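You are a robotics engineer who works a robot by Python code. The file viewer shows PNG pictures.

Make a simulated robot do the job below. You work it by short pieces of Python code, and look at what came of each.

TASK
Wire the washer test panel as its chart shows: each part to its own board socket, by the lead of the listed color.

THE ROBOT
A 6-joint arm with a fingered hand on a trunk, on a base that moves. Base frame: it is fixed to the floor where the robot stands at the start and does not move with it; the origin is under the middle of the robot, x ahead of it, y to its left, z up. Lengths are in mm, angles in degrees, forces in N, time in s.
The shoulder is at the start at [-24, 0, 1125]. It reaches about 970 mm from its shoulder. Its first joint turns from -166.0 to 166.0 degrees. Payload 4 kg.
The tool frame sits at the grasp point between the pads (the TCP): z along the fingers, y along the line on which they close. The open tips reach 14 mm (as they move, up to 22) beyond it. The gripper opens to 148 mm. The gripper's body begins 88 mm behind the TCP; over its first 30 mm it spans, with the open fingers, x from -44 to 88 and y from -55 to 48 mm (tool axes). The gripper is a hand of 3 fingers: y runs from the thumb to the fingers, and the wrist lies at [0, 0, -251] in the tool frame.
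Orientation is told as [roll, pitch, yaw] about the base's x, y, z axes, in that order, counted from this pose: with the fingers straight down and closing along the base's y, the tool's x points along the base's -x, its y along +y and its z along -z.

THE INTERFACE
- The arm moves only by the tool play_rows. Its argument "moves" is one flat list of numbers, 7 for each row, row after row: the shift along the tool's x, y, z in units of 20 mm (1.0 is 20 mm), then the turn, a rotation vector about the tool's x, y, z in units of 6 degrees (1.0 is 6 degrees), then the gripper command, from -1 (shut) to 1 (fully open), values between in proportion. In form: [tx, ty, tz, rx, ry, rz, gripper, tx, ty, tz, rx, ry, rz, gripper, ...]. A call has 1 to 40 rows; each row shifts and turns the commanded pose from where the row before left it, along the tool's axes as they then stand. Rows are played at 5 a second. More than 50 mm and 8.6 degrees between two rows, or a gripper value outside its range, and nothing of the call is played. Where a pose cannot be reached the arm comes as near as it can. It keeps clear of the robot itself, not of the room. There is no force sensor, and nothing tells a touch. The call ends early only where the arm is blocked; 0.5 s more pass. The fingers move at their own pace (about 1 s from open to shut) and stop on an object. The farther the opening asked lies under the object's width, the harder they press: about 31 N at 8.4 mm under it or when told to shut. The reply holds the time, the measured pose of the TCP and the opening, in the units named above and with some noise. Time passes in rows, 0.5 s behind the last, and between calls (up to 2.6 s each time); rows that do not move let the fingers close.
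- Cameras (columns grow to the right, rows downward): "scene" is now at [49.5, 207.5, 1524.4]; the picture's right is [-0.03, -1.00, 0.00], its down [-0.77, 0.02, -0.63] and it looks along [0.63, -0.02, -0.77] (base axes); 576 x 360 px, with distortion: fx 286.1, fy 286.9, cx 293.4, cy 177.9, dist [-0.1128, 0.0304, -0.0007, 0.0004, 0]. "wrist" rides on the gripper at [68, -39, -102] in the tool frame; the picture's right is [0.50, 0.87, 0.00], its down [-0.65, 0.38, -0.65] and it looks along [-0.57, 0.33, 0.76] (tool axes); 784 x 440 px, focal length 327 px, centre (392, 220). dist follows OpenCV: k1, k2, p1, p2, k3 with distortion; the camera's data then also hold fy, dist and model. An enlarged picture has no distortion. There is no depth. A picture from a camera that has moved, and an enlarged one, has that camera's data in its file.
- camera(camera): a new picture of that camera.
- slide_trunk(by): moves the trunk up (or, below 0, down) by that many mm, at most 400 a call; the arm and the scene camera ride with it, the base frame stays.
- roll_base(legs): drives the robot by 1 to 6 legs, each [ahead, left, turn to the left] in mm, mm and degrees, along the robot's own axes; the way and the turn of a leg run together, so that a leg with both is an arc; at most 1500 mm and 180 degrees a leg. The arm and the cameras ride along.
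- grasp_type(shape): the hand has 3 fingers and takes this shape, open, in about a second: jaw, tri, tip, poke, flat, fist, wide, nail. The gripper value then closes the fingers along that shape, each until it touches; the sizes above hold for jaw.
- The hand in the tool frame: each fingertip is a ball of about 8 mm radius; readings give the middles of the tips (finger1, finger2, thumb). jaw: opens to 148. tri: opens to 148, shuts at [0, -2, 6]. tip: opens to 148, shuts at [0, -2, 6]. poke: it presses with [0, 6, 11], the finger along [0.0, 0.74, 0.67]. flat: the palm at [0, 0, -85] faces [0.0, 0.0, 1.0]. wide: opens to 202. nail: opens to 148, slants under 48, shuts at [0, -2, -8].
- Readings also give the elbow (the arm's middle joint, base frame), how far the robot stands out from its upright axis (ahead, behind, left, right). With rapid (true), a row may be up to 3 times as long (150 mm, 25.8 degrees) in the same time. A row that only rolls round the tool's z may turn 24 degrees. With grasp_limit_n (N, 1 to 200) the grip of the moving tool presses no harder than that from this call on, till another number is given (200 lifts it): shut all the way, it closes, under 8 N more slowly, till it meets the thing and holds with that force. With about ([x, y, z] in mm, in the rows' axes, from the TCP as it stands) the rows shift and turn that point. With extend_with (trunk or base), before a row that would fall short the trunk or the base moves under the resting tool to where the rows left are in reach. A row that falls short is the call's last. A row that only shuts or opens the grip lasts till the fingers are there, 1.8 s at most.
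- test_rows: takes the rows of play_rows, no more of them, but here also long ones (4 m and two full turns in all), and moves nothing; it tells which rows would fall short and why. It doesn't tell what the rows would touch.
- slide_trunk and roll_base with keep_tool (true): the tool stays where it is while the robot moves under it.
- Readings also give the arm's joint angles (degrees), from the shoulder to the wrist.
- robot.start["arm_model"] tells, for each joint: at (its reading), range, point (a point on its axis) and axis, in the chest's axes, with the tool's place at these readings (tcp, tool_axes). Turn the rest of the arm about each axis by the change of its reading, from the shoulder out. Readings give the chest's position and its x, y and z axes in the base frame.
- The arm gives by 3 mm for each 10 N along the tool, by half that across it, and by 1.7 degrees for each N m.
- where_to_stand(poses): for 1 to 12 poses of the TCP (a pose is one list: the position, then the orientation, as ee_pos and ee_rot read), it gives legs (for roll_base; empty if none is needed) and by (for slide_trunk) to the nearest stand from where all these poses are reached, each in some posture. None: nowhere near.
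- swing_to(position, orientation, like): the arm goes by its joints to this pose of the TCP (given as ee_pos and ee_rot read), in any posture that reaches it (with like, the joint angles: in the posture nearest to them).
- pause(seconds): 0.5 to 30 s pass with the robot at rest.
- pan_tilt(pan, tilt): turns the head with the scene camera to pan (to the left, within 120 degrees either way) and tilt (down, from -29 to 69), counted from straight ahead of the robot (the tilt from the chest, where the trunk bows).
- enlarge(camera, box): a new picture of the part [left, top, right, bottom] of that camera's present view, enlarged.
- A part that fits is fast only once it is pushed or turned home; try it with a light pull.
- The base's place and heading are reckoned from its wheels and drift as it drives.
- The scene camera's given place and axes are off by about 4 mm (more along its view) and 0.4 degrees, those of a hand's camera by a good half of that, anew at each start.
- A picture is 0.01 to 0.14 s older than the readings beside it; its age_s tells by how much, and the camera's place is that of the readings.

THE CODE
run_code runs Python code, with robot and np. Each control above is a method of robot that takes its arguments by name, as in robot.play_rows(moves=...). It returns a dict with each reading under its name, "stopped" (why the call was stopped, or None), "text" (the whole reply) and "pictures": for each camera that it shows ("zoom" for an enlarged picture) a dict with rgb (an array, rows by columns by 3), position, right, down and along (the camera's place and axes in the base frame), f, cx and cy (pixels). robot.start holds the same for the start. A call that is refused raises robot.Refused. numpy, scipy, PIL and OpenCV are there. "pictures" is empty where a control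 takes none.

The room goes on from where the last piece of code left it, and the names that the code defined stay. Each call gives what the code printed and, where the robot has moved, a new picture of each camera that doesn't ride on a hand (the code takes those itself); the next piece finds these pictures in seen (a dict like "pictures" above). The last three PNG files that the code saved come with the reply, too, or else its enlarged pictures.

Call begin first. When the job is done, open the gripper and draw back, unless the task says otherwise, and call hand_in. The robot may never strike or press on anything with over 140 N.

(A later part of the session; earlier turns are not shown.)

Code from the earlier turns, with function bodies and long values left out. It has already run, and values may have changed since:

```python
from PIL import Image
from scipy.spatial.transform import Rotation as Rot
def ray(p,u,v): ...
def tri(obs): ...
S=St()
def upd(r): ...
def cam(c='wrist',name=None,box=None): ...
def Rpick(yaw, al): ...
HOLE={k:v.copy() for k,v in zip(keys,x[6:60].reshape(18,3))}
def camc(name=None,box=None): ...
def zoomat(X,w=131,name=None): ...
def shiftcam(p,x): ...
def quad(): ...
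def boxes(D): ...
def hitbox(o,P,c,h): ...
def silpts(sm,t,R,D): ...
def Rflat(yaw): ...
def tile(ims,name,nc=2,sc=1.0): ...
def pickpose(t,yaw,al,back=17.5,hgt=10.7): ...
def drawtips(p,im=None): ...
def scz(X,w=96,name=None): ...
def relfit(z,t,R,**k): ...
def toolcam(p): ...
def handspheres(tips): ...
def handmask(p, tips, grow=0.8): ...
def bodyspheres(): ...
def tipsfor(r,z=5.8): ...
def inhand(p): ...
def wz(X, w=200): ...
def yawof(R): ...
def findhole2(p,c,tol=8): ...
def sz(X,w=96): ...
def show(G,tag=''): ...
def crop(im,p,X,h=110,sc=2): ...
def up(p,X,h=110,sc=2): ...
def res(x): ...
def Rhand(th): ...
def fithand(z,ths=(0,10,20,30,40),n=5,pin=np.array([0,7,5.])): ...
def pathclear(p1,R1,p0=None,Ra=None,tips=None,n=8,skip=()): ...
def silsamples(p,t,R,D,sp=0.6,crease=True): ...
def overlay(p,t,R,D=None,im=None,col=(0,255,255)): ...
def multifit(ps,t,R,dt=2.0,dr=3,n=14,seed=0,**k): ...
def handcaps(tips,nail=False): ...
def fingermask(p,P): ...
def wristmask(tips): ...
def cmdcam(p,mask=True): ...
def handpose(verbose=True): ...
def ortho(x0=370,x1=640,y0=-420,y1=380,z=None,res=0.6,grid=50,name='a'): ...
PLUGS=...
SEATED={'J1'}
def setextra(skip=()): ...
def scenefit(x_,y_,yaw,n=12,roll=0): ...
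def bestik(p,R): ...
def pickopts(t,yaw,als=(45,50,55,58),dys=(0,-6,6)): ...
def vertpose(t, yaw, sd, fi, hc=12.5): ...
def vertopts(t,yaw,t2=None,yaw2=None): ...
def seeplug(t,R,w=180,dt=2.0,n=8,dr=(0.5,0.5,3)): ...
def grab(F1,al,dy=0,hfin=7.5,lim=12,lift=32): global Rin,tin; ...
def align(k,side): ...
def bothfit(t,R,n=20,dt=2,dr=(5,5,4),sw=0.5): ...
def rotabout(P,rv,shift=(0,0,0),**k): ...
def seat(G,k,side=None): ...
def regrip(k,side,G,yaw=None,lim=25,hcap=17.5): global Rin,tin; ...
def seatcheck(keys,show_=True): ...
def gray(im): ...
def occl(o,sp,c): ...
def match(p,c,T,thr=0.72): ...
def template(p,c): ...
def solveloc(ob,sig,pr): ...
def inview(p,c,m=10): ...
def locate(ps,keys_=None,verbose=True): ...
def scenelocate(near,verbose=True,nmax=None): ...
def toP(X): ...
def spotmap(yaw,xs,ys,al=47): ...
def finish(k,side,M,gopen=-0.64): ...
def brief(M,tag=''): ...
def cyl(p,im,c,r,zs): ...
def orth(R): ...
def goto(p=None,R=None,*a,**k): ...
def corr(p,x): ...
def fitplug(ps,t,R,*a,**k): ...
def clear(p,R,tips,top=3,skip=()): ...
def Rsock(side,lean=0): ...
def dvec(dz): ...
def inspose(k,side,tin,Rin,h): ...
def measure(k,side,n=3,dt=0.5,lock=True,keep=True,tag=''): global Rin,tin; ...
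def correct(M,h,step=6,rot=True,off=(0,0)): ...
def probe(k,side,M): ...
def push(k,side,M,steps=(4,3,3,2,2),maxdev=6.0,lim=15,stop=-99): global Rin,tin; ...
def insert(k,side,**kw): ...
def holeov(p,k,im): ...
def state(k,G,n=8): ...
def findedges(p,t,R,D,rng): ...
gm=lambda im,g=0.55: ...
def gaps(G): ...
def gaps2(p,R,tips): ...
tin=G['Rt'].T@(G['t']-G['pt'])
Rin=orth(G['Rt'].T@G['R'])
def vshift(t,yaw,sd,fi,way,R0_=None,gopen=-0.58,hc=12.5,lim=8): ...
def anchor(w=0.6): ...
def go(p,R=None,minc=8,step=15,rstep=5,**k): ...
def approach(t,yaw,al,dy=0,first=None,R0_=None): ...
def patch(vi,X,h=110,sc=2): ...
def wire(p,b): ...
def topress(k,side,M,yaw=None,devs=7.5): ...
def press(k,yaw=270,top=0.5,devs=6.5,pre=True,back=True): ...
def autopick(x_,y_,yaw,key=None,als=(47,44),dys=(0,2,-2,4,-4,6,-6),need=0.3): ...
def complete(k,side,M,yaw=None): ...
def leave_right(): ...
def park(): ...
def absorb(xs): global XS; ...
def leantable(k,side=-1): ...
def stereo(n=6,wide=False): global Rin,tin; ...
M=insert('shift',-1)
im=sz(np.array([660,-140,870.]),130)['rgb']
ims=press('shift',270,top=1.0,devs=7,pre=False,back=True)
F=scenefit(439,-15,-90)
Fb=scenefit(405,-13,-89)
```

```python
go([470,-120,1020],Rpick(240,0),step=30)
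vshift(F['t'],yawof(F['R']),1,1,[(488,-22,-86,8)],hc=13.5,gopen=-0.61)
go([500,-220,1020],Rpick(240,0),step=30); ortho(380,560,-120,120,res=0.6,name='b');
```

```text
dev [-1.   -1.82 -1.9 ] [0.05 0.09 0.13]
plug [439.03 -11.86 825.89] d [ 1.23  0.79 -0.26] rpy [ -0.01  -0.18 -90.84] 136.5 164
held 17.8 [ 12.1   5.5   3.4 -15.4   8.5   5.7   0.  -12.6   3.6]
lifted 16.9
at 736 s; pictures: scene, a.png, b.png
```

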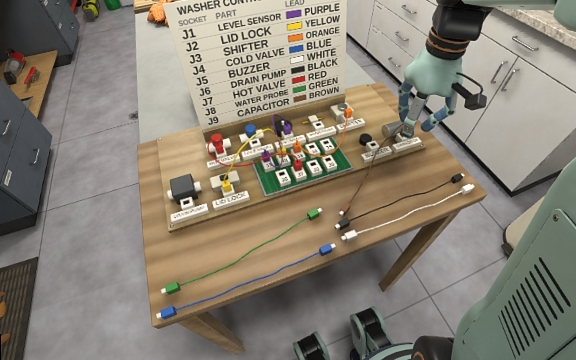

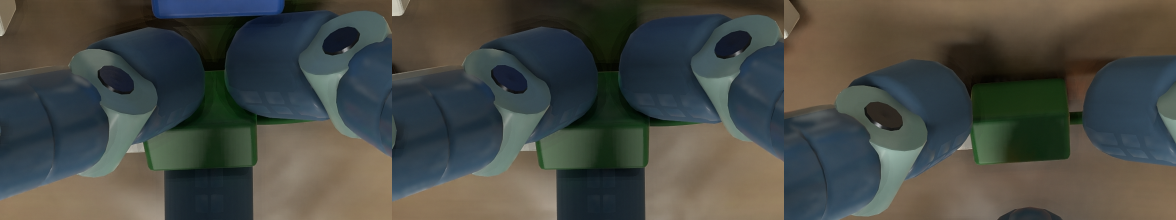

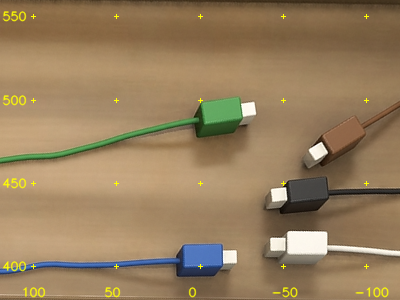

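```python
PLUGS.pop('gL'); G=autopick(492,-24,-85)
go([500,-50,900],Rpick(270,35)); R2=Rsock(-1)@Rin.T; go([535,-110,910],R2); upd(robot.pause(seconds=0.5)); ims=stereo()
p2,R2=inspose('J8',-1,tin,Rin,13); go(p2+[-60,-5,0],R2,step=10); go(p2,R2,step=8,minc=5)
M=align('J8',-1); tile(ims[1:]+[camc(None,[230,60,550,240])['rgb'],sz(np.array([620,-70,870.]),120)['rgb']],'b',3,0.6)
```

```text
scenefit [491.16 -22.68 826.15] [  0.87  -1.16 -82.43] 109.6 195
grip ((24.7, 'bR', -36), 47, 0)
plug [493.17 -25.37 825.54] d [ 2.01 -2.69 -0.61] rpy [ -0.51  -0.24 -81.96] 124.4 165
plug [493.39 -25.8  826.05] d [ 0.22 -0.42  0.52] rpy [ -0.36  -0.2  -82.07] 123.0 166
closed 15.5 [ 13.9   3.6   5.4 -12.8   4.5   4.9  -0.2 -16.7   6.6]
lifted 12.7 [ 11.9   4.2   5.2 -11.4   3.7   3.8   0.2  -9.2   4.5]
 inhand t [-0.78  2.31 20.71] axis [ 0.01 -0.42  0.91] theta 25.0 thin [-1.    0.06  0.04] 56.0 78
stereo [ 0.23  2.12 19.17] axis [ -2.34 -43.68  89.92] thin [-99.72   7.35   0.98] 90.1 166 [0.02 0.02 0.02] n 6
 tip [-0.2 -1.3 13.8] rot [ 0. -1. -0.] bz 0.3 q 44 n 6
 tip [0.2 0.2 7.1] rot [ 0.  0. -0.] bz -0.6 q 43 n 5
 tip [-0.1 -0.2  2.7] rot [ 0.  0. -0.] bz -0.4 q 48 n 4
at 756 s; pictures: scene, a.png, b.png
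```

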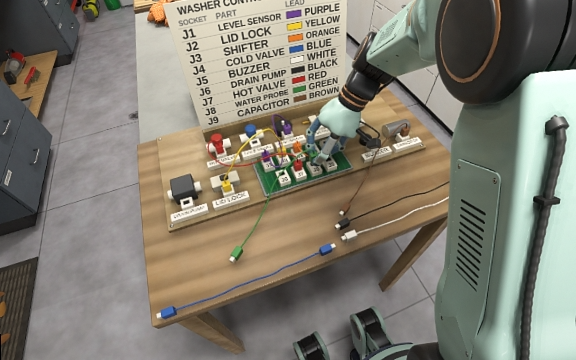

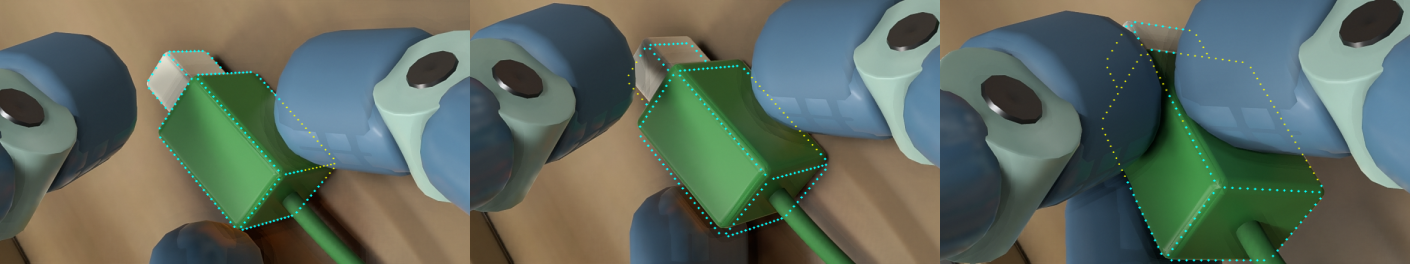

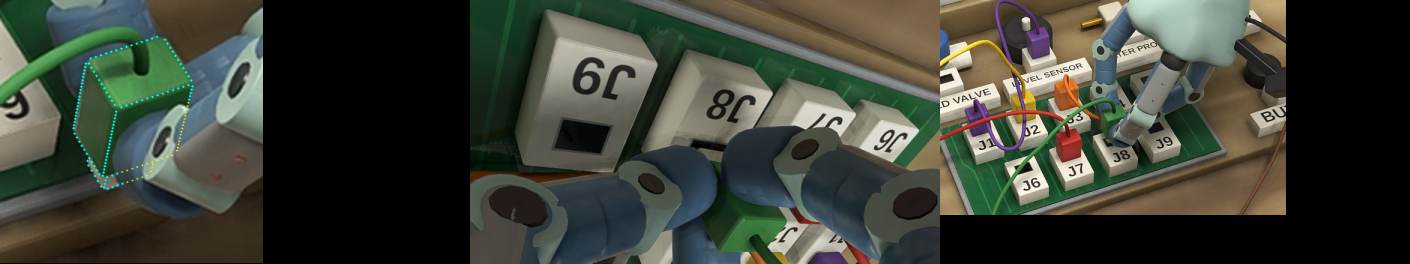

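```python
M=probe('J8',-1,M); M=push('J8',-1,M); ims=complete('J8',-1,M); tile(ims,'a',3,0.45)
if len(ims)==1: anchor(); ims=press('J8',270,top=1.0,devs=7,pre=False,back=False); tile(ims,'a',3,0.45)
goto(S.cp+[0,-10,15],step=8,quiet=True); go(S.cp+[-10,-70,35]); park(); ortho(380,720,-260,330,res=0.65,name='b');
```

```text
probe tip [-0.1 -0.2 -1.6] rot [ 0.  0. -1.] bz 0.9 q 37 n 5
push tip [ 0.7 -0.3 -3.2] rot [ 2. -1. -2.] bz 2.5 q 39 n 3
push tip [-0.4  0.3 -4.4] rot [ 3.  1. -2.] bz 4.0 q 43 n 4
push tip [ 0.5  0.7 -5.4] rot [ 6.  0. -3.] bz 4.6 q 40 n 5
push tip [ 0.2  1.2 -6.9] rot [ 6.  1. -1.] bz 4.9 q 47 n 5
slip dev 5.3 slip [-0.08  3.37 -1.35]
press (height,dev) [(2.6, 2.6), (2.1, 5.0), (0.7, 6.6), (0.6, 8.2)] w 3.5
J8 seat [-0.05 -0.49  0.34] [ 0.22 -0.76 -0.13] 105.6 179
at 780 s; pictures: scene, a.png, b.png
```

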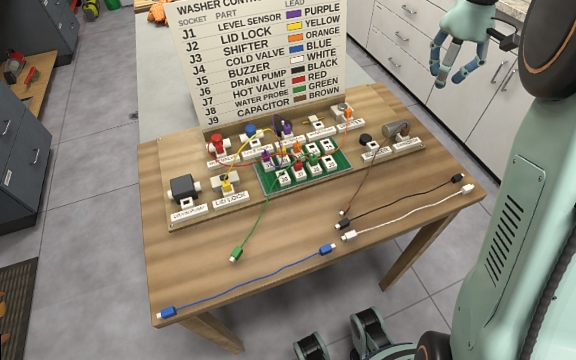

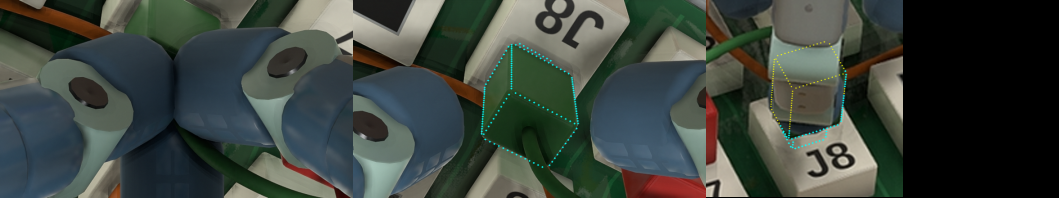

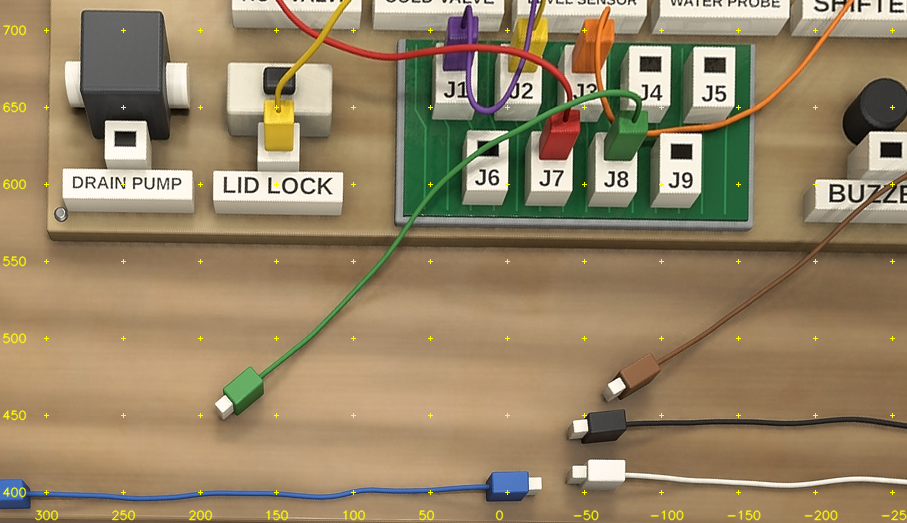

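```python
go([470,-50,1060],Rpick(190,0),step=30,rstep=7); go([470,130,1000],Rpick(140,10),step=30,rstep=7)
G=autopick(459,181,131)
go([470,130,920],Rpick(145,20)); go([470,0,990],Rpick(190,-5)); go([560,-150,1000],Rpick(240,-20)); R2=Rsock(-1)@Rin.T; go([690,-165,990],R2); go([705,-160,920],R2); upd(robot.pause(seconds=0.5)); ims=stereo()
leantable('water'); tile(ims+[sz(np.array([660,-90,890.]),150)['rgb']],'b',3,0.6)
```

```text
scenefit [457.89 180.77 826.15] [ -0.99  -0.56 130.09] 106.1 168
grip ((28.4, 'panel', -36), 47, 0)
plug [456.82 182.08 825.33] d [-1.06  1.31 -0.82] rpy [ -0.82   0.11 129.6 ] 123.0 157
plug [456.96 182.61 826.39] d [0.14 0.53 1.06] rpy [ -1.06   0.27 129.64] 122.6 159
closed 16.5 [ 12.4   3.6   5.  -12.    4.5   5.5   0.1 -14.6   4.8]
lifted 13.0 [ 11.1   3.    3.8 -10.6   2.8   4.1  -0.3  -8.7   3.2]
 inhand t [-0.39  3.08 21.02] axis [ 0.02 -0.41  0.91] theta 24.4 thin [-1.    0.04  0.04] 52.0 66
stereo [ 0.39  3.86 19.85] axis [  1.73 -46.63  88.45] thin [-99.92  -3.92  -0.11] 78.5 150 [0.03 0.02 0.02] n 14
0 [(5.3, 'Pshift'), (4.0, 'Pshift'), (2.9, 'Pshift')]
4 [(5.3, 'Pshift'), (4.0, 'Pshift'), (2.9, 'Pshift')]
7 [(5.2, 'Pshift'), (3.9, 'Pshift'), (2.8, 'Pshift')]
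10 [(5.1, 'Pshift'), (3.8, 'Pshift'), (2.7, 'Pshift')]
at 808 s; pictures: scene, a.png, b.png
```

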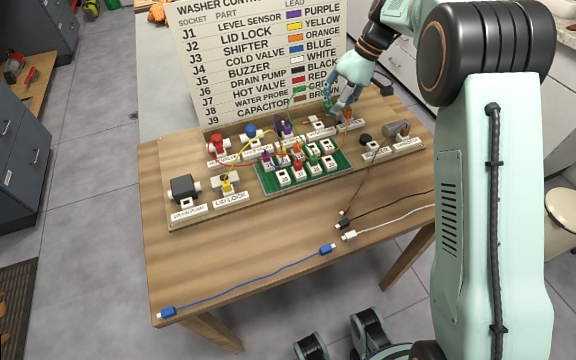

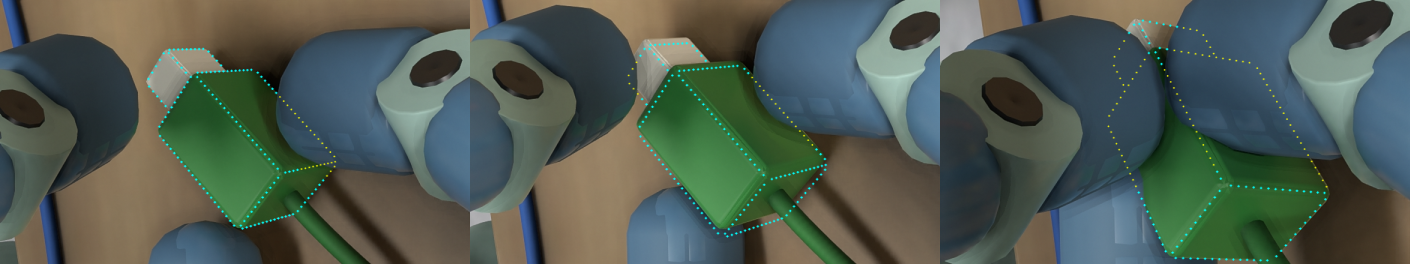

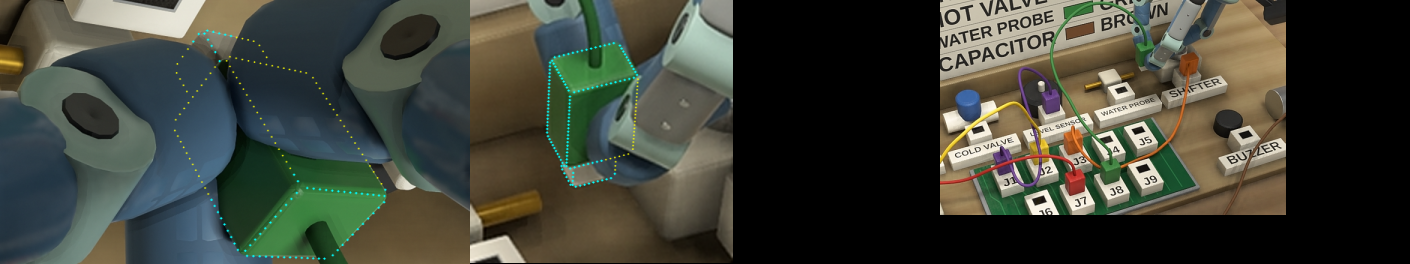

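```python
def fullfinish(k,side,M,yaw=None):
    ims=complete(k,side,M,yaw)
    if len(ims)==1: anchor(); ims=press(k,(270 if side<0 else 90) if yaw is None else yaw,top=1.0,devs=7,pre=False,back=False)
    return ims
go(*inspose('water',-1,tin,Rin,16),step=10)
M=insert('water',-1,lim=11); ims=fullfinish('water',-1,M); tile([M['im0']]+ims,'a',4,0.45)
```

```text
tip [-0.5 -1.6 15.9] rot [0. 0. 0.] bz 0.2 q 48 n 8
 tip [-0.1  0.2  8. ] rot [-0. -0.  0.] bz 0.3 q 47 n 10
 tip [-0.   0.7  2.3] rot [ 0. -1. -0.] bz -0.0 q 42 n 12
 tip [-0.1  0.8  2.5] rot [ 0. -1.  0.] bz -0.0 q 45 n 12
probe tip [ 0.7 -0.2 -2. ] rot [ 0. -1.  0.] bz 1.4 q 38 n 14
push tip [ 0.2  0.8 -3.3] rot [3. 0. 1.] bz 3.1 q 42 n 13
push tip [ 0.3  1.5 -5. ] rot [4. 1. 2.] bz 4.0 q 50 n 14
push tip [ 0.6  2.1 -5.8] rot [6. 1. 2.] bz 5.2 q 45 n 12
push tip [ 0.6  2.4 -6.1] rot [9. 1. 2.] bz 6.1 q 49 n 12
force dev 6.1 slip [-0.51  2.83 -1.54]
press (height,dev) [(4.7, 3.7), (3.0, 5.1), (1.7, 6.8), (0.6, 7.2), (0.4, 8.1)] w 5.1
water seat [ 0.24 -0.57  0.  ] [ 0.51 -1.56 -0.03] 118.9 194
at 831 s; pictures: scene, a.png
```

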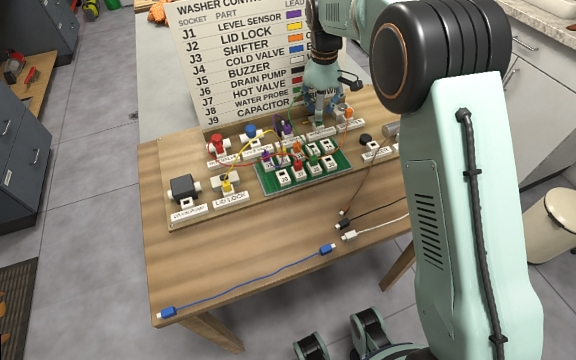

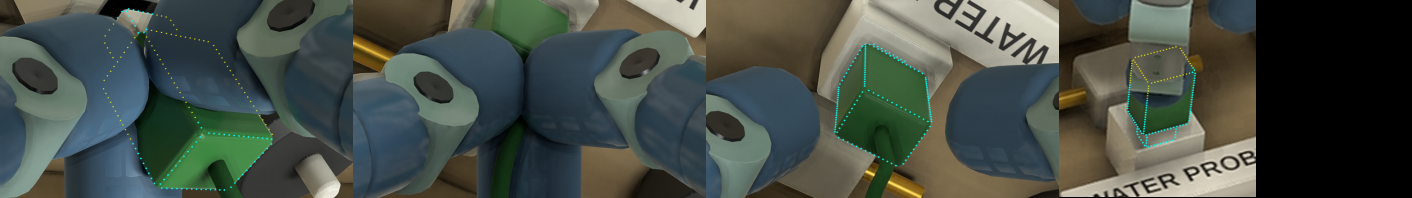

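```python
goto(S.cp+[0,-8,20],step=8,quiet=True); go(S.cp+[-15,-50,50]); park()
go([480,-200,1040],Rpick(170,0),step=30,rstep=7)
G=autopick(472,-74,122,'bnL')
go([490,-100,920],Rpick(140,15)); go([510,-130,940],Rpick(205,-10)); R2=Rsock(-1)@Rin.T; go([540,-130,912],R2); upd(robot.pause(seconds=0.5)); ims=stereo()
tile(ims+[sz(np.array([600,-180,880.]),170)['rgb']],'b',3,0.6)
```

```text
scenefit [468.9  -72.68 826.15] [ -0.02  -0.55 121.27] 98.7 159
grip ((12.6, 'kL', 7), 47, 0)
plug [467.08 -69.35 826.61] d [-1.82  3.33  0.46] rpy [ -0.24  -0.43 121.33] 119.0 159
plug [467.57 -70.12 826.76] d [ 0.49 -0.77  0.15] rpy [ -0.24  -0.35 121.48] 108.1 153
closed 13.8 [ 11.9   5.2   5.7 -12.1   4.6   6.   -0.6 -14.6   6.3]
lifted 12.2 [ 11.9   5.2   5.7 -12.1   4.6   6.    0.1 -10.3   4.3]
 inhand t [-0.12 -0.12 20.69] axis [ 0.02 -0.49  0.87] theta 29.5 thin [-1.   -0.01  0.02] 58.7 89
stereo [ 0.46  0.21 20.03] axis [  0.49 -46.31  88.63] thin [-99.99   0.69   0.92] 96.4 174 [0.02 0.02 0.02] n 5
at 859 s; pictures: scene, a.png, b.png
```

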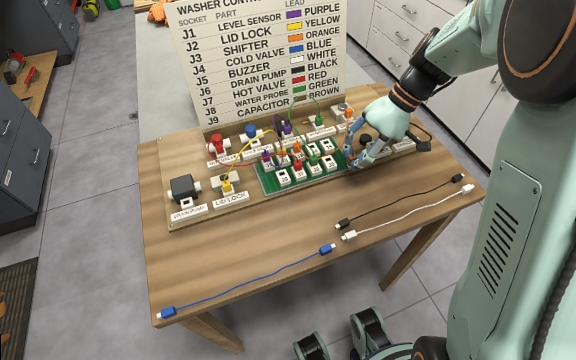

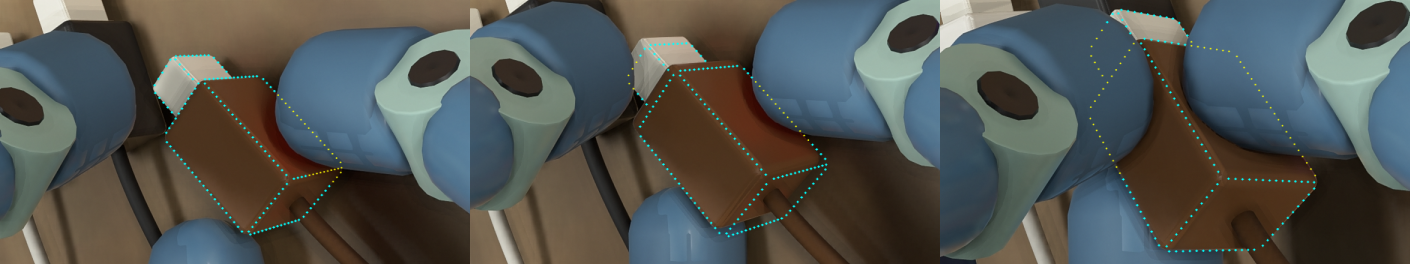

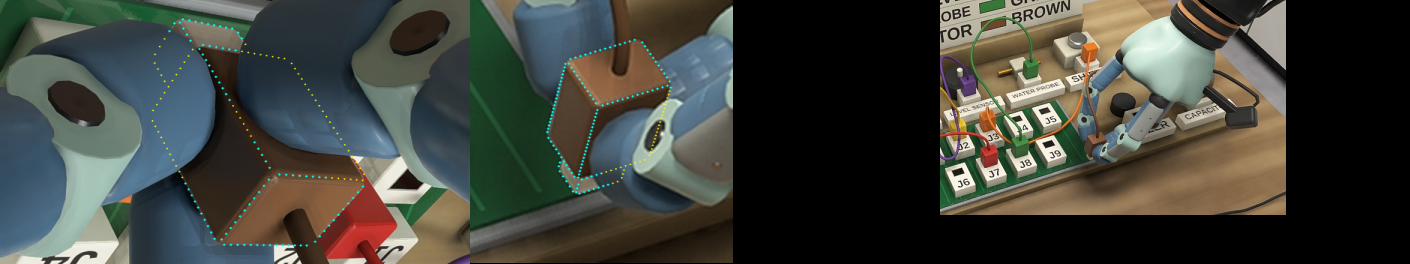

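```python
a=camc()['rgb']; p2,R2=inspose('J9',-1,tin,Rin,13); go(p2+[-35,-15,0],R2,step=8); M=measure('J9',-1,keep=False); b_=camc()['rgb']
tile([a,b_,sz(np.array([600,-220,900.]),150)['rgb']],'a',3,0.65)
```

```text
tip [-34.8 -16.2  12. ] rot [ 0. -1.  0.] bz -0.2 q 60 n 3
at 860 s; pictures: scene, a.png
```

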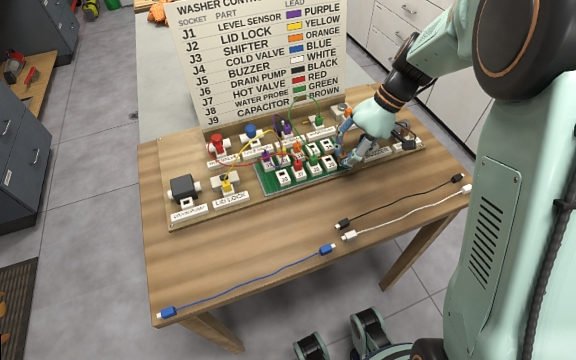

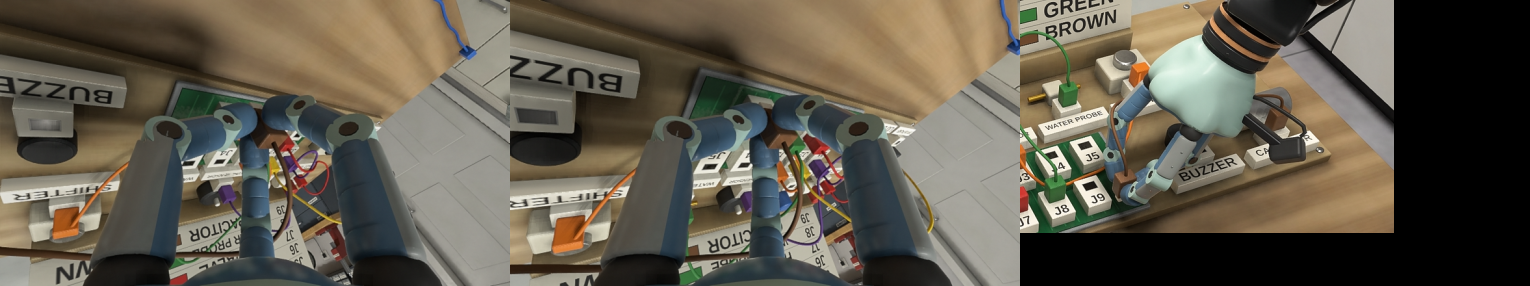

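```python
go(p2,R2,step=8,minc=5); M=insert('J9',-1); ims=fullfinish('J9',-1,M); tile([M['im0']]+ims,'a',4,0.45)
goto(S.cp+[0,0,45],step=8,quiet=True); go(S.cp+[-30,-10,60]); park(); ortho(380,740,-420,370,res=0.75,name='b');
```

```text
tip [ 0.7 -0.5 12.1] rot [ 1.  0. -0.] bz -0.3 q 54 n 5
 tip [-0.4  0.   9.1] rot [-0.  0. -0.] bz 0.8 q 54 n 3
 tip [-0.7 -0.3  2.1] rot [-0.  0. -0.] bz 0.4 q 55 n 3
 tip [-0.6  0.2  3.2] rot [-0.  0. -0.] bz 1.1 q 59 n 2
probe tip [-0.5 -0.2 -1.5] rot [ 0.  0. -0.] bz 2.4 q 40 n 1
push tip [ 1.1  0.9 -3.8] rot [ 4. -2.  2.] bz 3.0 q 48 n 2
push tip [-0.4  0.9 -5.3] rot [4. 2. 1.] bz 4.2 q 48 n 3
push tip [ 1.1  0.5 -7.7] rot [ 4. -1.  0.] bz 4.5 q 43 n 3
push tip [ 1.   0.5 -8. ] rot [ 4. -1.  0.] bz 5.7 q 42 n 3
home dev 4.6 slip [-0.64  2.64 -1.38]
press (height,dev) [(-0.8, 0.2), (-3.7, 0.3), (-6.8, 0.2), (-9.3, 0.7), (-12.9, 0.0), (-15.7, 0.2), (-18.2, 0.8)] w 5.6
J9 seat [-0.39  0.95  6.84] [  1.93 -11.48   1.04] 47.5 75
at 893 s; pictures: scene, a.png, b.png
```

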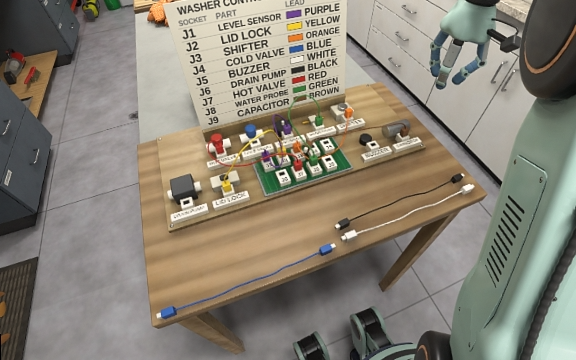

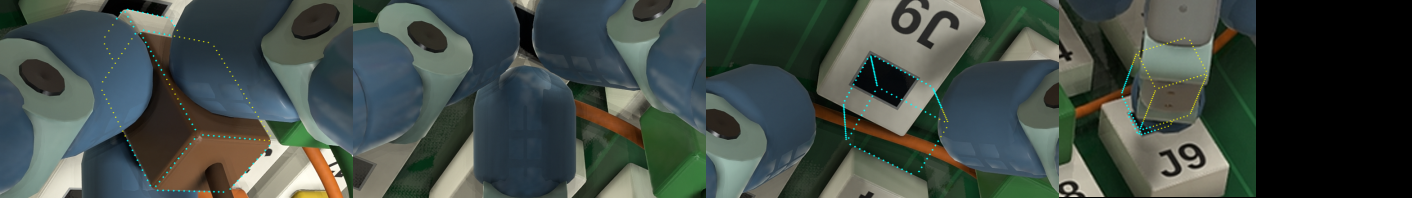

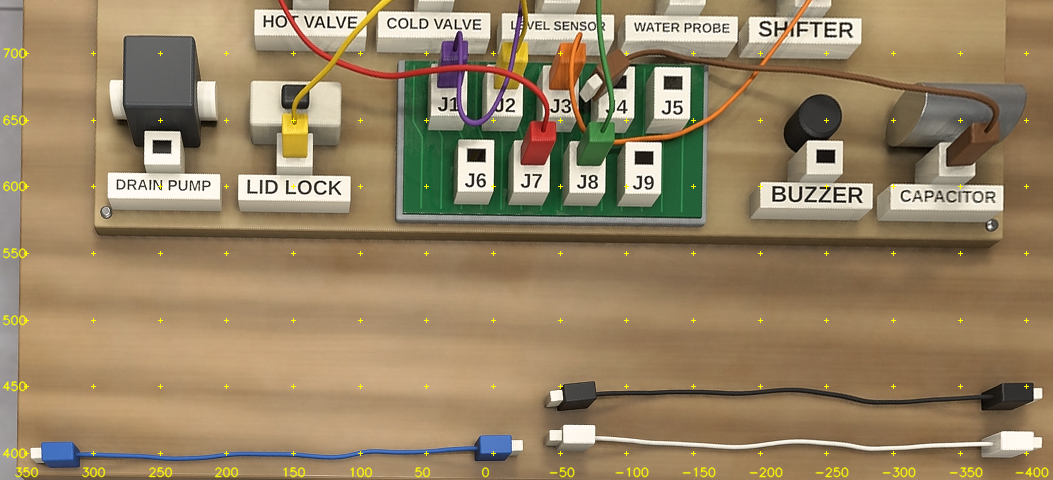

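```python
SEATED.discard('J9'); setextra()
s1=sz(np.array([655,-90,865.]),96)
go([560,-130,985],Rpick(250,0),step=25); pt,Rt,ok=handpose(); w=wz(np.array([650,-85,862.]),260); w['cp']=pt; w['cR']=Rt; w1=cmdcam(w)
tile([s1['rgb'],w1['rgb']],'a',2)
```

```text
locate 8 [-0.08  0.71 -0.64  0.11 -0.05  0.03] 0.042
at 895 s; pictures: scene, a.png
```

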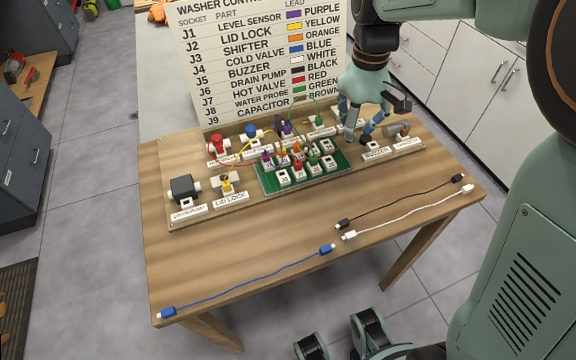

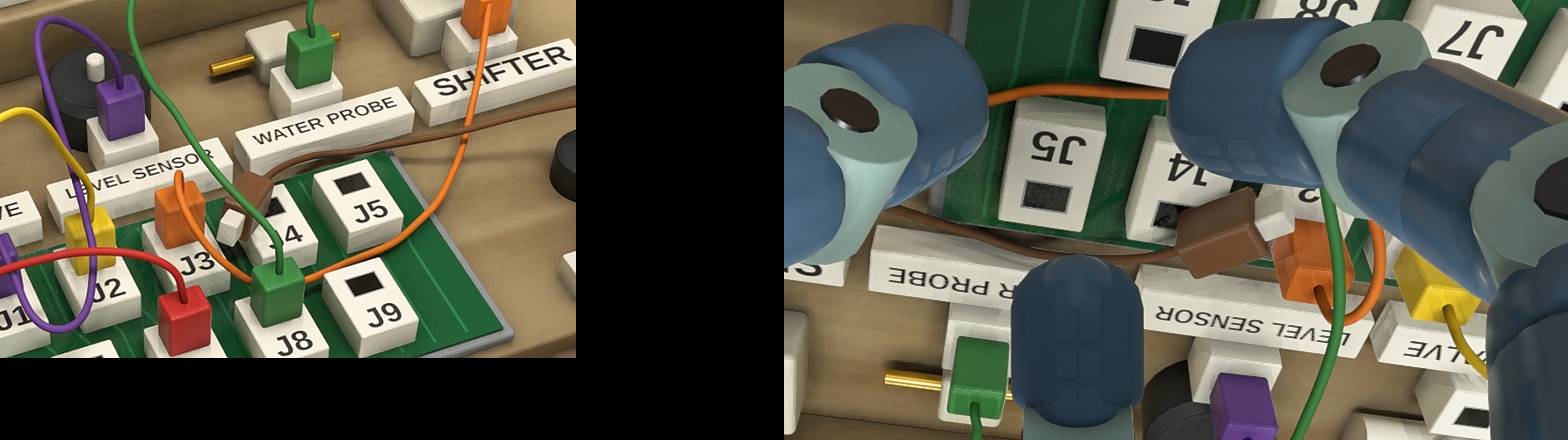

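```python
x2=scenelocate(HOLE['J4'],False); s1c=shiftcam(s1,x2)
def cable3d(pa,pts,pb,poly):
    poly=np.array(poly,float); dense=np.vstack([np.linspace(a,b,30) for a,b in zip(poly[:-1],poly[1:])]); out=[]
    for uv in pts:
        o,d=ray(pa,*uv); best=min((tri([(pa,*uv),(pb,*q)]) for q in dense),key=lambda r_:r_[1][0]); out.append(best[0]); print(uv,best)
    return out
pts=cable3d(w1,[(392,256),(330,260),(260,255),(200,240),(150,225),(110,212)],s1c,[(270,175),(290,162),(330,152),(380,144),(430,135),(480,124),(530,111),(575,103)])
print(tri([(s1c,231,228),(w1,492,214)]),tri([(s1c,253,195),(w1,437,236)]))
o3=cable3d(w1,[(210,100),(300,92),(380,95)],s1c,[(305,282),(340,268),(380,250),(420,225),(450,180),(465,130),(480,70),(487,10)])
Image.fromarray(camc()['rgb']).save('a.png')
```

```text
(392, 256) (array([622.18, -95.85, 912.19]), [0.0, 0.0])
(330, 260) (array([675.85, -97.39, 852.55]), [0.0, 0.0])
(260, 255) (array([ 708.85, -115.03,  815.67]), [0.0, 0.0])
(200, 240) (array([ 684.62, -137.84,  840.99]), [0.0, 0.0])
(150, 225) (array([ 678.23, -154.06,  844.74]), [0.0, 0.0])
(110, 212) (array([ 668.42, -165.93,  853.12]), [0.0, 0.0])
(array([641.42, -57.92, 864.11]), [0.2, 0.2]) (array([650.23, -72.1 , 868.12]), [1.2, 1.2])
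(210, 100) (array([ 665.14, -140.26,  788.15]), [0.0, 0.0])
(300, 92) (array([ 629.74, -115.32,  833.37]), [0.0, 0.0])
(380, 95) (array([624.42, -92.77, 837.23]), [0.0, 0.0])
at 895 s; pictures: a.png
```

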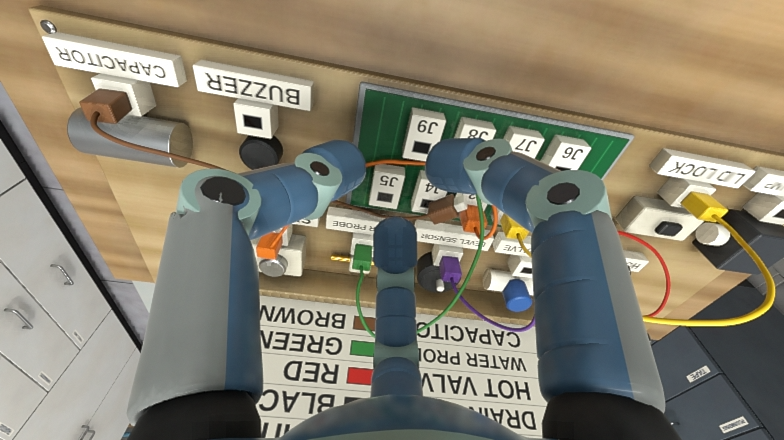

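```python
def wview(X,w=300):
    pt,Rt,ok=handpose(False); p=wz(np.array(X,float),w); p['cp']=pt; p['cR']=Rt; return cmdcam(p)
go([570,-190,1000],Rpick(240,0)); wa=wview([670,-170,850],330)
go([690,-175,1010],Rpick(240,0)); wb=wview([670,-170,850],330)
tile([wa['rgb'],wb['rgb']],'a',2)
```

```text
at 898 s; pictures: scene, a.png
```

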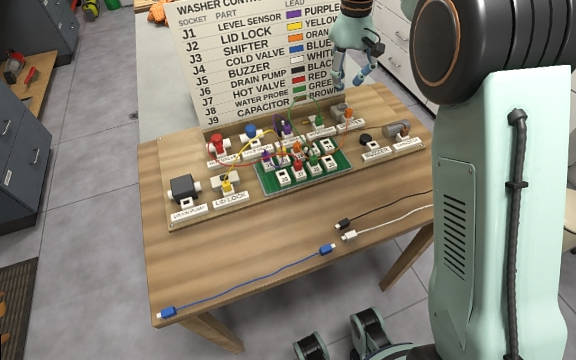

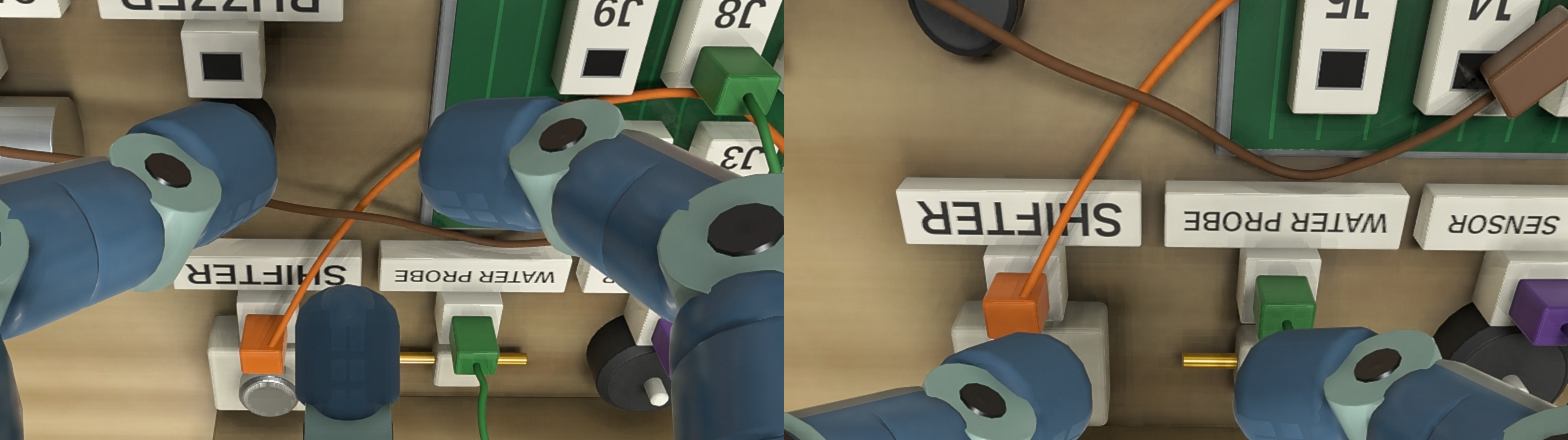

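```python
polyb=[(150,0),(190,24),(225,42),(290,72),(355,96),(400,119),(440,143),(480,163),(520,174),(560,170),(600,154),(650,129),(710,98)]
pts=cable3d(wa,[(280,205),(315,211),(355,216),(400,226),(450,236),(500,243),(540,242)],wb,polyb)
o3=cable3d(wa,[(410,158),(380,187),(350,222),(320,265)],wb,[(448,0),(400,42),(360,87),(330,135),(290,200),(250,278)])
Image.fromarray(np.zeros((8,8,3),np.uint8)).save('a.png')
```

```text
(280, 205) (array([ 646.93, -212.47,  870.82]), [0.0, 0.0])
(315, 211) (array([ 653.28, -200.22,  865.47]), [0.0, 0.0])
(355, 216) (array([ 659.82, -185.16,  859.4 ]), [0.1, 0.1])
(400, 226) (array([ 668.82, -167.38,  853.53]), [0.1, 0.1])
(450, 236) (array([ 683.03, -144.83,  841.06]), [0.0, 0.0])
(500, 243) (array([ 688.5 , -122.74,  838.76]), [0.0, 0.0])
(540, 242) (array([ 682.68, -108.21,  845.82]), [0.0, 0.0])
(410, 158) (array([ 647.8 , -163.41,  837.32]), [0.0, 0.0])
(380, 187) (array([ 656.95, -175.03,  843.83]), [0.1, 0.1])
(350, 222) (array([ 670.48, -186.8 ,  848.41]), [0.0, 0.0])
(320, 265) (array([ 686.65, -199.08,  855.7 ]), [0.1, 0.1])
at 898 s; pictures: a.png
```

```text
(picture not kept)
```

```python
go([600,-110,1000],Rpick(240,0)); w2=wview([650,-72,866],150); s2=up(shiftcam(sz(np.array([650,-72,866.])),scenelocate(HOLE['J4'],False)),np.array([650,-72,866.]),60,3); s2['mask']=None
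a=np.array([641.4,-57.9,864.1])-np.array([650.2,-72.1,868.1]); a/=np.linalg.norm(a); res_=[]
for roll in range(0,180,20):
    b_=np.cross([0,0,1.],a); b_/=np.linalg.norm(b_); R=np.stack([a,b_,np.cross(a,b_)],1)@Rot.from_euler('x',roll,degrees=True).as_matrix()
    F=multifit([w2,s2,w1],np.array([643.5,-61.5,864.5]),R,dt=1.2,dr=(5,5,5),n=6); res_.append(F)
F=max(res_,key=lambda F:F['inl']); print(F['t'],Rot.from_matrix(F['R']).as_euler('xyz',degrees=True),F['inl'],F['tot'],[f_['inl'] for f_ in res_])
tile([overlay(w2,F['t'],F['R']),overlay(s2,F['t'],F['R'])],'a',2)
```

```text
[644.79 -61.26 863.27] [ -5.54  -8.15 132.19] 147.4 351 [147.4, 76.1, 82.6, 111.0, 110.1, 84.4, 81.9, 71.0, 136.3]
at 901 s; pictures: scene, a.png
```

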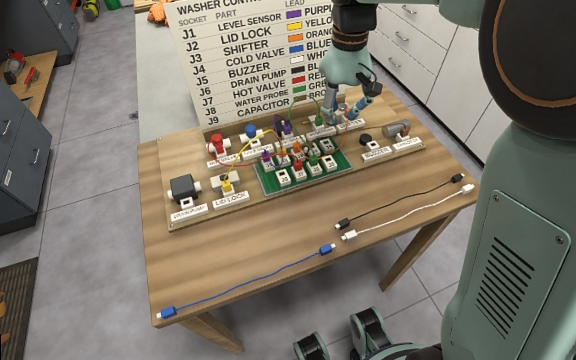

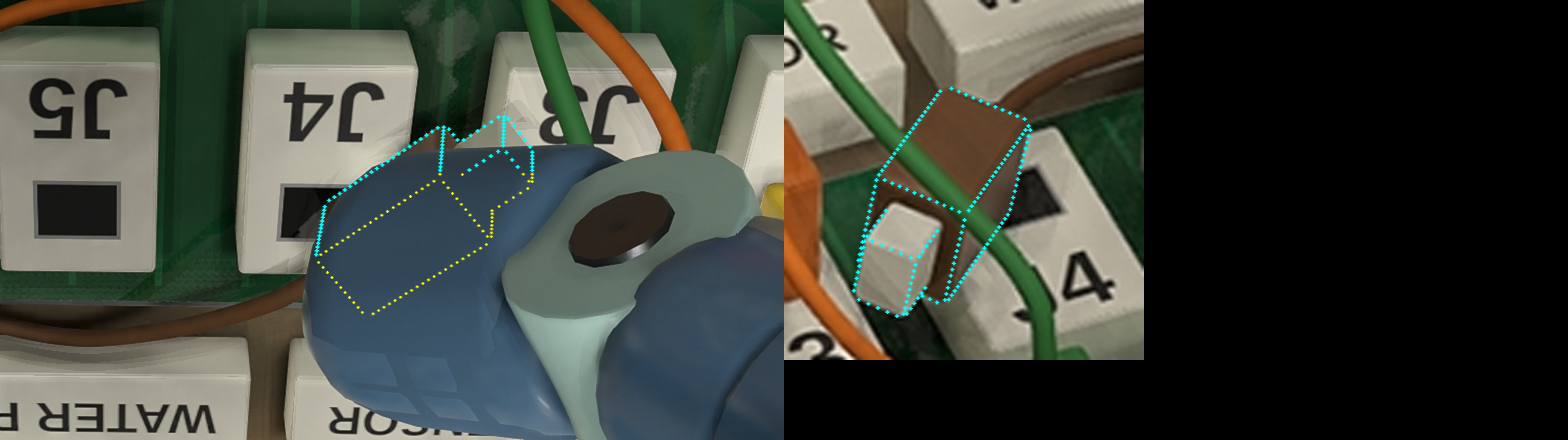

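```python
FB=F
def freepose(F,al,dy=0,a=-16.5,c=1.0):
    R=Rpick(yawof(F['R'])+dy,al); R=Rot.from_rotvec(F['R'][:,0]*np.radians(-4)).as_matrix()@R
    P=F['t']+F['R'][:,0]*a+F['R'][:,2]*c; return P-R@np.array([0,7.5,5.5]),R
for al in (30,36,42):
    for dy in (0,-8):
        p,R=freepose(FB,al,dy); q=bestik(p,R); pa=p-R[:,2]*25+[0,0,40]; qa=bestik(pa,R); print(al,dy,clear(p,R,tipsfor(21),3),None if q is None else np.round(q),None if qa is None else np.round(qa),clear(pa,R,tipsfor(21),1))
Image.fromarray(np.zeros((8,8,3),np.uint8)).save('a.png')
```

```text
30 0 [(-4.8, 'J4', 7), (1.6, 'J3', 7), (2.4, 'J5', -2)] [14. 36. 71. 22. 86. 27.] [15. 34. 64. 22. 95. 29.] [(40.5, 'PJ3', 7)]
30 -8 [(-4.8, 'J4', 7), (0.3, 'PJ3', 7), (2.9, 'J5', -6)] [15. 34. 75. 25. 83. 32.] [16. 32. 68. 25. 91. 34.] [(42.0, 'PJ3', 7)]
36 0 [(-5.0, 'J4', 7), (0.8, 'J5', -6), (1.1, 'J3', 7)] [15. 40. 66. 25. 93. 27.] [ 16.  39.  57.  25. 102.  29.] [(40.1, 'PJ3', 7)]
36 -8 [(-5.0, 'J4', 7), (-0.2, 'PJ3', 7), (1.3, 'J5', -6)] [16. 38. 70. 28. 90. 31.] [18. 36. 62. 28. 98. 34.] [(41.7, 'PJ3', 7)]
42 0 [(-5.2, 'J4', 7), (-0.8, 'J5', -6), (0.7, 'J3', 7)] [ 16.  44.  59.  27. 100.  27.] [ 17.  44.  50.  28. 109.  30.] [(39.5, 'PJ3', 7)]
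42 -8 [(-5.2, 'J4', 7), (-0.3, 'J5', -6), (-0.1, 'PJ3', 7)] [17. 42. 65. 31. 96. 31.] [ 19.  41.  57.  31. 105.  34.] [(41.2, 'PJ3', 7)]
at 901 s; pictures: a.png
```

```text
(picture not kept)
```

```python
p,R=freepose(FB,40,0,-15,3.8); pa=p-R[:,2]*25
goto(g=-0.64,quiet=True); go([660,-150,1010],Rpick(185,10),step=25,rstep=7); go(pa+[15,-25,50],R,step=20,rstep=6); go(pa+[8,-15,12],R,step=10,minc=5); goto(pa+[0,0,3],R,step=6,quiet=True)
F1=seeplug(FB['t'],FB['R'],dt=2.5,n=14,dr=(2,2,3)); ims=[F1['im']]
if F1['inl']>60 and np.linalg.norm(F1['t']-FB['t'])<7:
    p,R=freepose(F1,40,0,-15,3.8); goto(p-R[:,2]*8+[0,0,1],R,step=5,quiet=True); F2=seeplug(F1['t'],F1['R'],dt=1,n=8,dr=(2,2,2)); ims.append(F2['im'])
tile(ims,'a',2,0.7)
```

```text
plug [643.03 -59.58 863.03] d [-1.76  1.68 -0.24] rpy [ -5.11  -8.01 132.17] 108.6 165
plug [643.21 -59.67 863.02] d [ 0.19 -0.09 -0.01] rpy [ -4.55  -8.19 132.04] 101.8 167
at 910 s; pictures: scene, a.png
```

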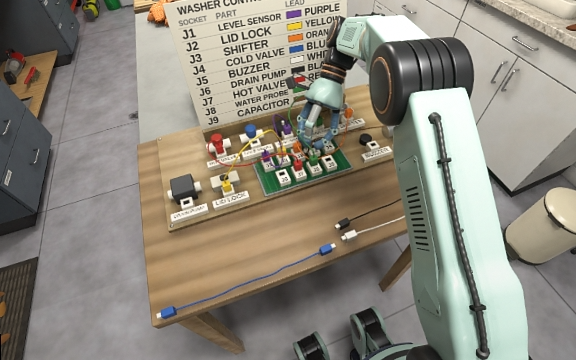

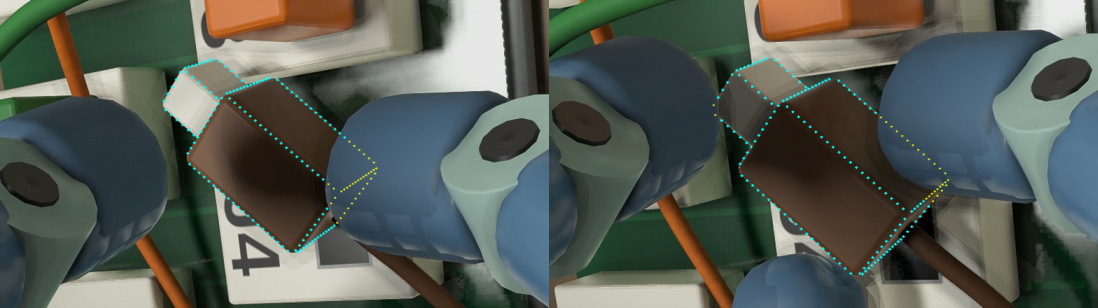

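```python
p,R=freepose(F2,40,0,-15,2.5); goto(p+[0,0,2.5],R,step=3,quiet=True); goto(p,R,step=2,quiet=True); goto(g=-1,grasp_limit_n=9,quiet=True); print(S.w,S.tips.ravel())
im=wz(F2['t']-F2['R'][:,0]*8,170)['rgb']; goto(S.cp+[3,-6,28],step=5,quiet=True); print(S.w,S.tips.ravel())
z=wz(S.cp+S.cR@[0,0,10],160); G=fithand(z,(35,43,50,57),n=5,pin=np.array([0,6.5,5.])); tin,Rin=show(G); tile([im,overlay(z,G['t'],G['R'])],'a',2,0.65)
```

```text
15.5 [ 13.    7.    6.  -13.2   6.5   5.6   0.2 -14.3   5.5]
15.2 [ 13.    7.    6.  -13.2   6.5   5.6   0.2 -14.3   5.5]
 inhand t [-0.39 -2.84 17.1 ] axis [ 0.   -0.81  0.58] theta 54.5 thin [-1. -0.  0.] 91.0 118
at 914 s; pictures: scene, a.png
```

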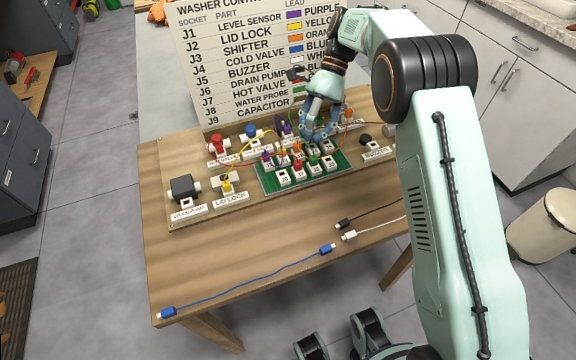

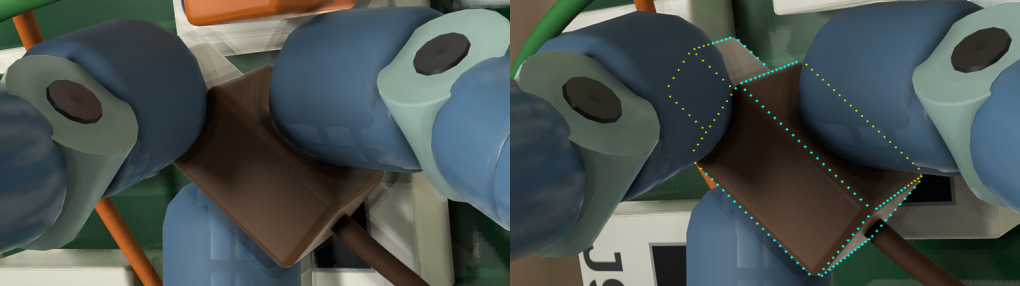

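```python
import inspect
a=sz(np.array([640,-60,880.]),420)
b=wz(S.cp+S.cR@np.array([0,3,11.]),400)
tile([a['rgb'],b['rgb']],'a',2,1.0)
print(a['rgb'].shape,b['rgb'].shape)
```

```text
(358, 576, 3) (440, 784, 3)
at 914 s; pictures: a.png
```

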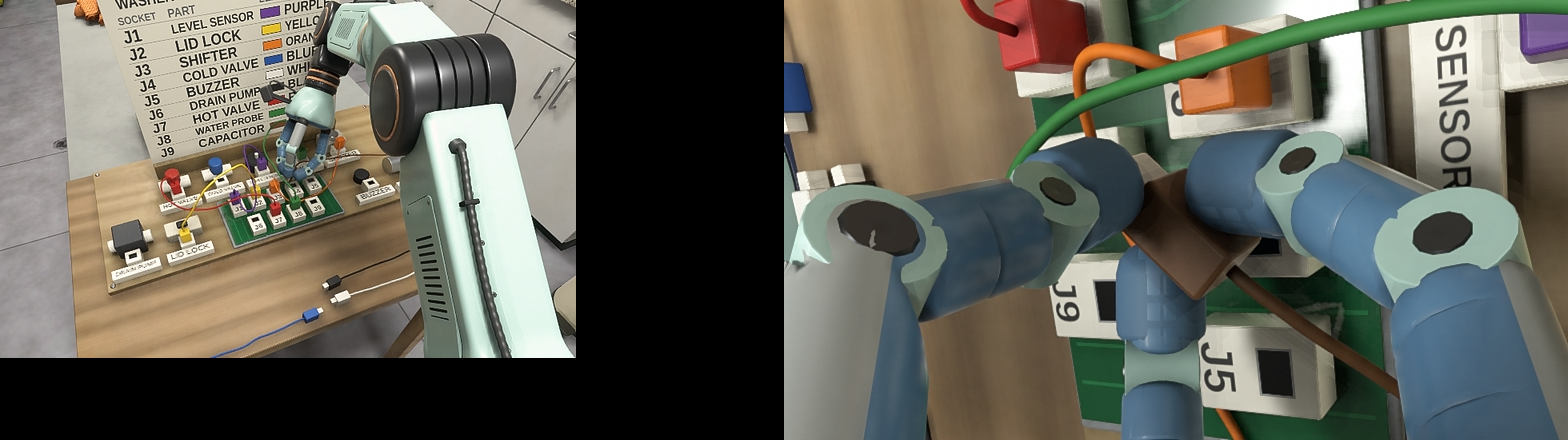

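```python
go(S.cp+[0,-30,12],step=6)
go(S.cp+[-10,-30,25],step=8)
a=sz(S.cp+[0,0,0],150); b=cam('wrist')
tile([a['rgb'],b['rgb']],'a',2,1.0); print(S.w,S.cp)
```

```text
15.3 [ 643.99 -135.73  937.83]
at 918 s; pictures: scene, a.png
```

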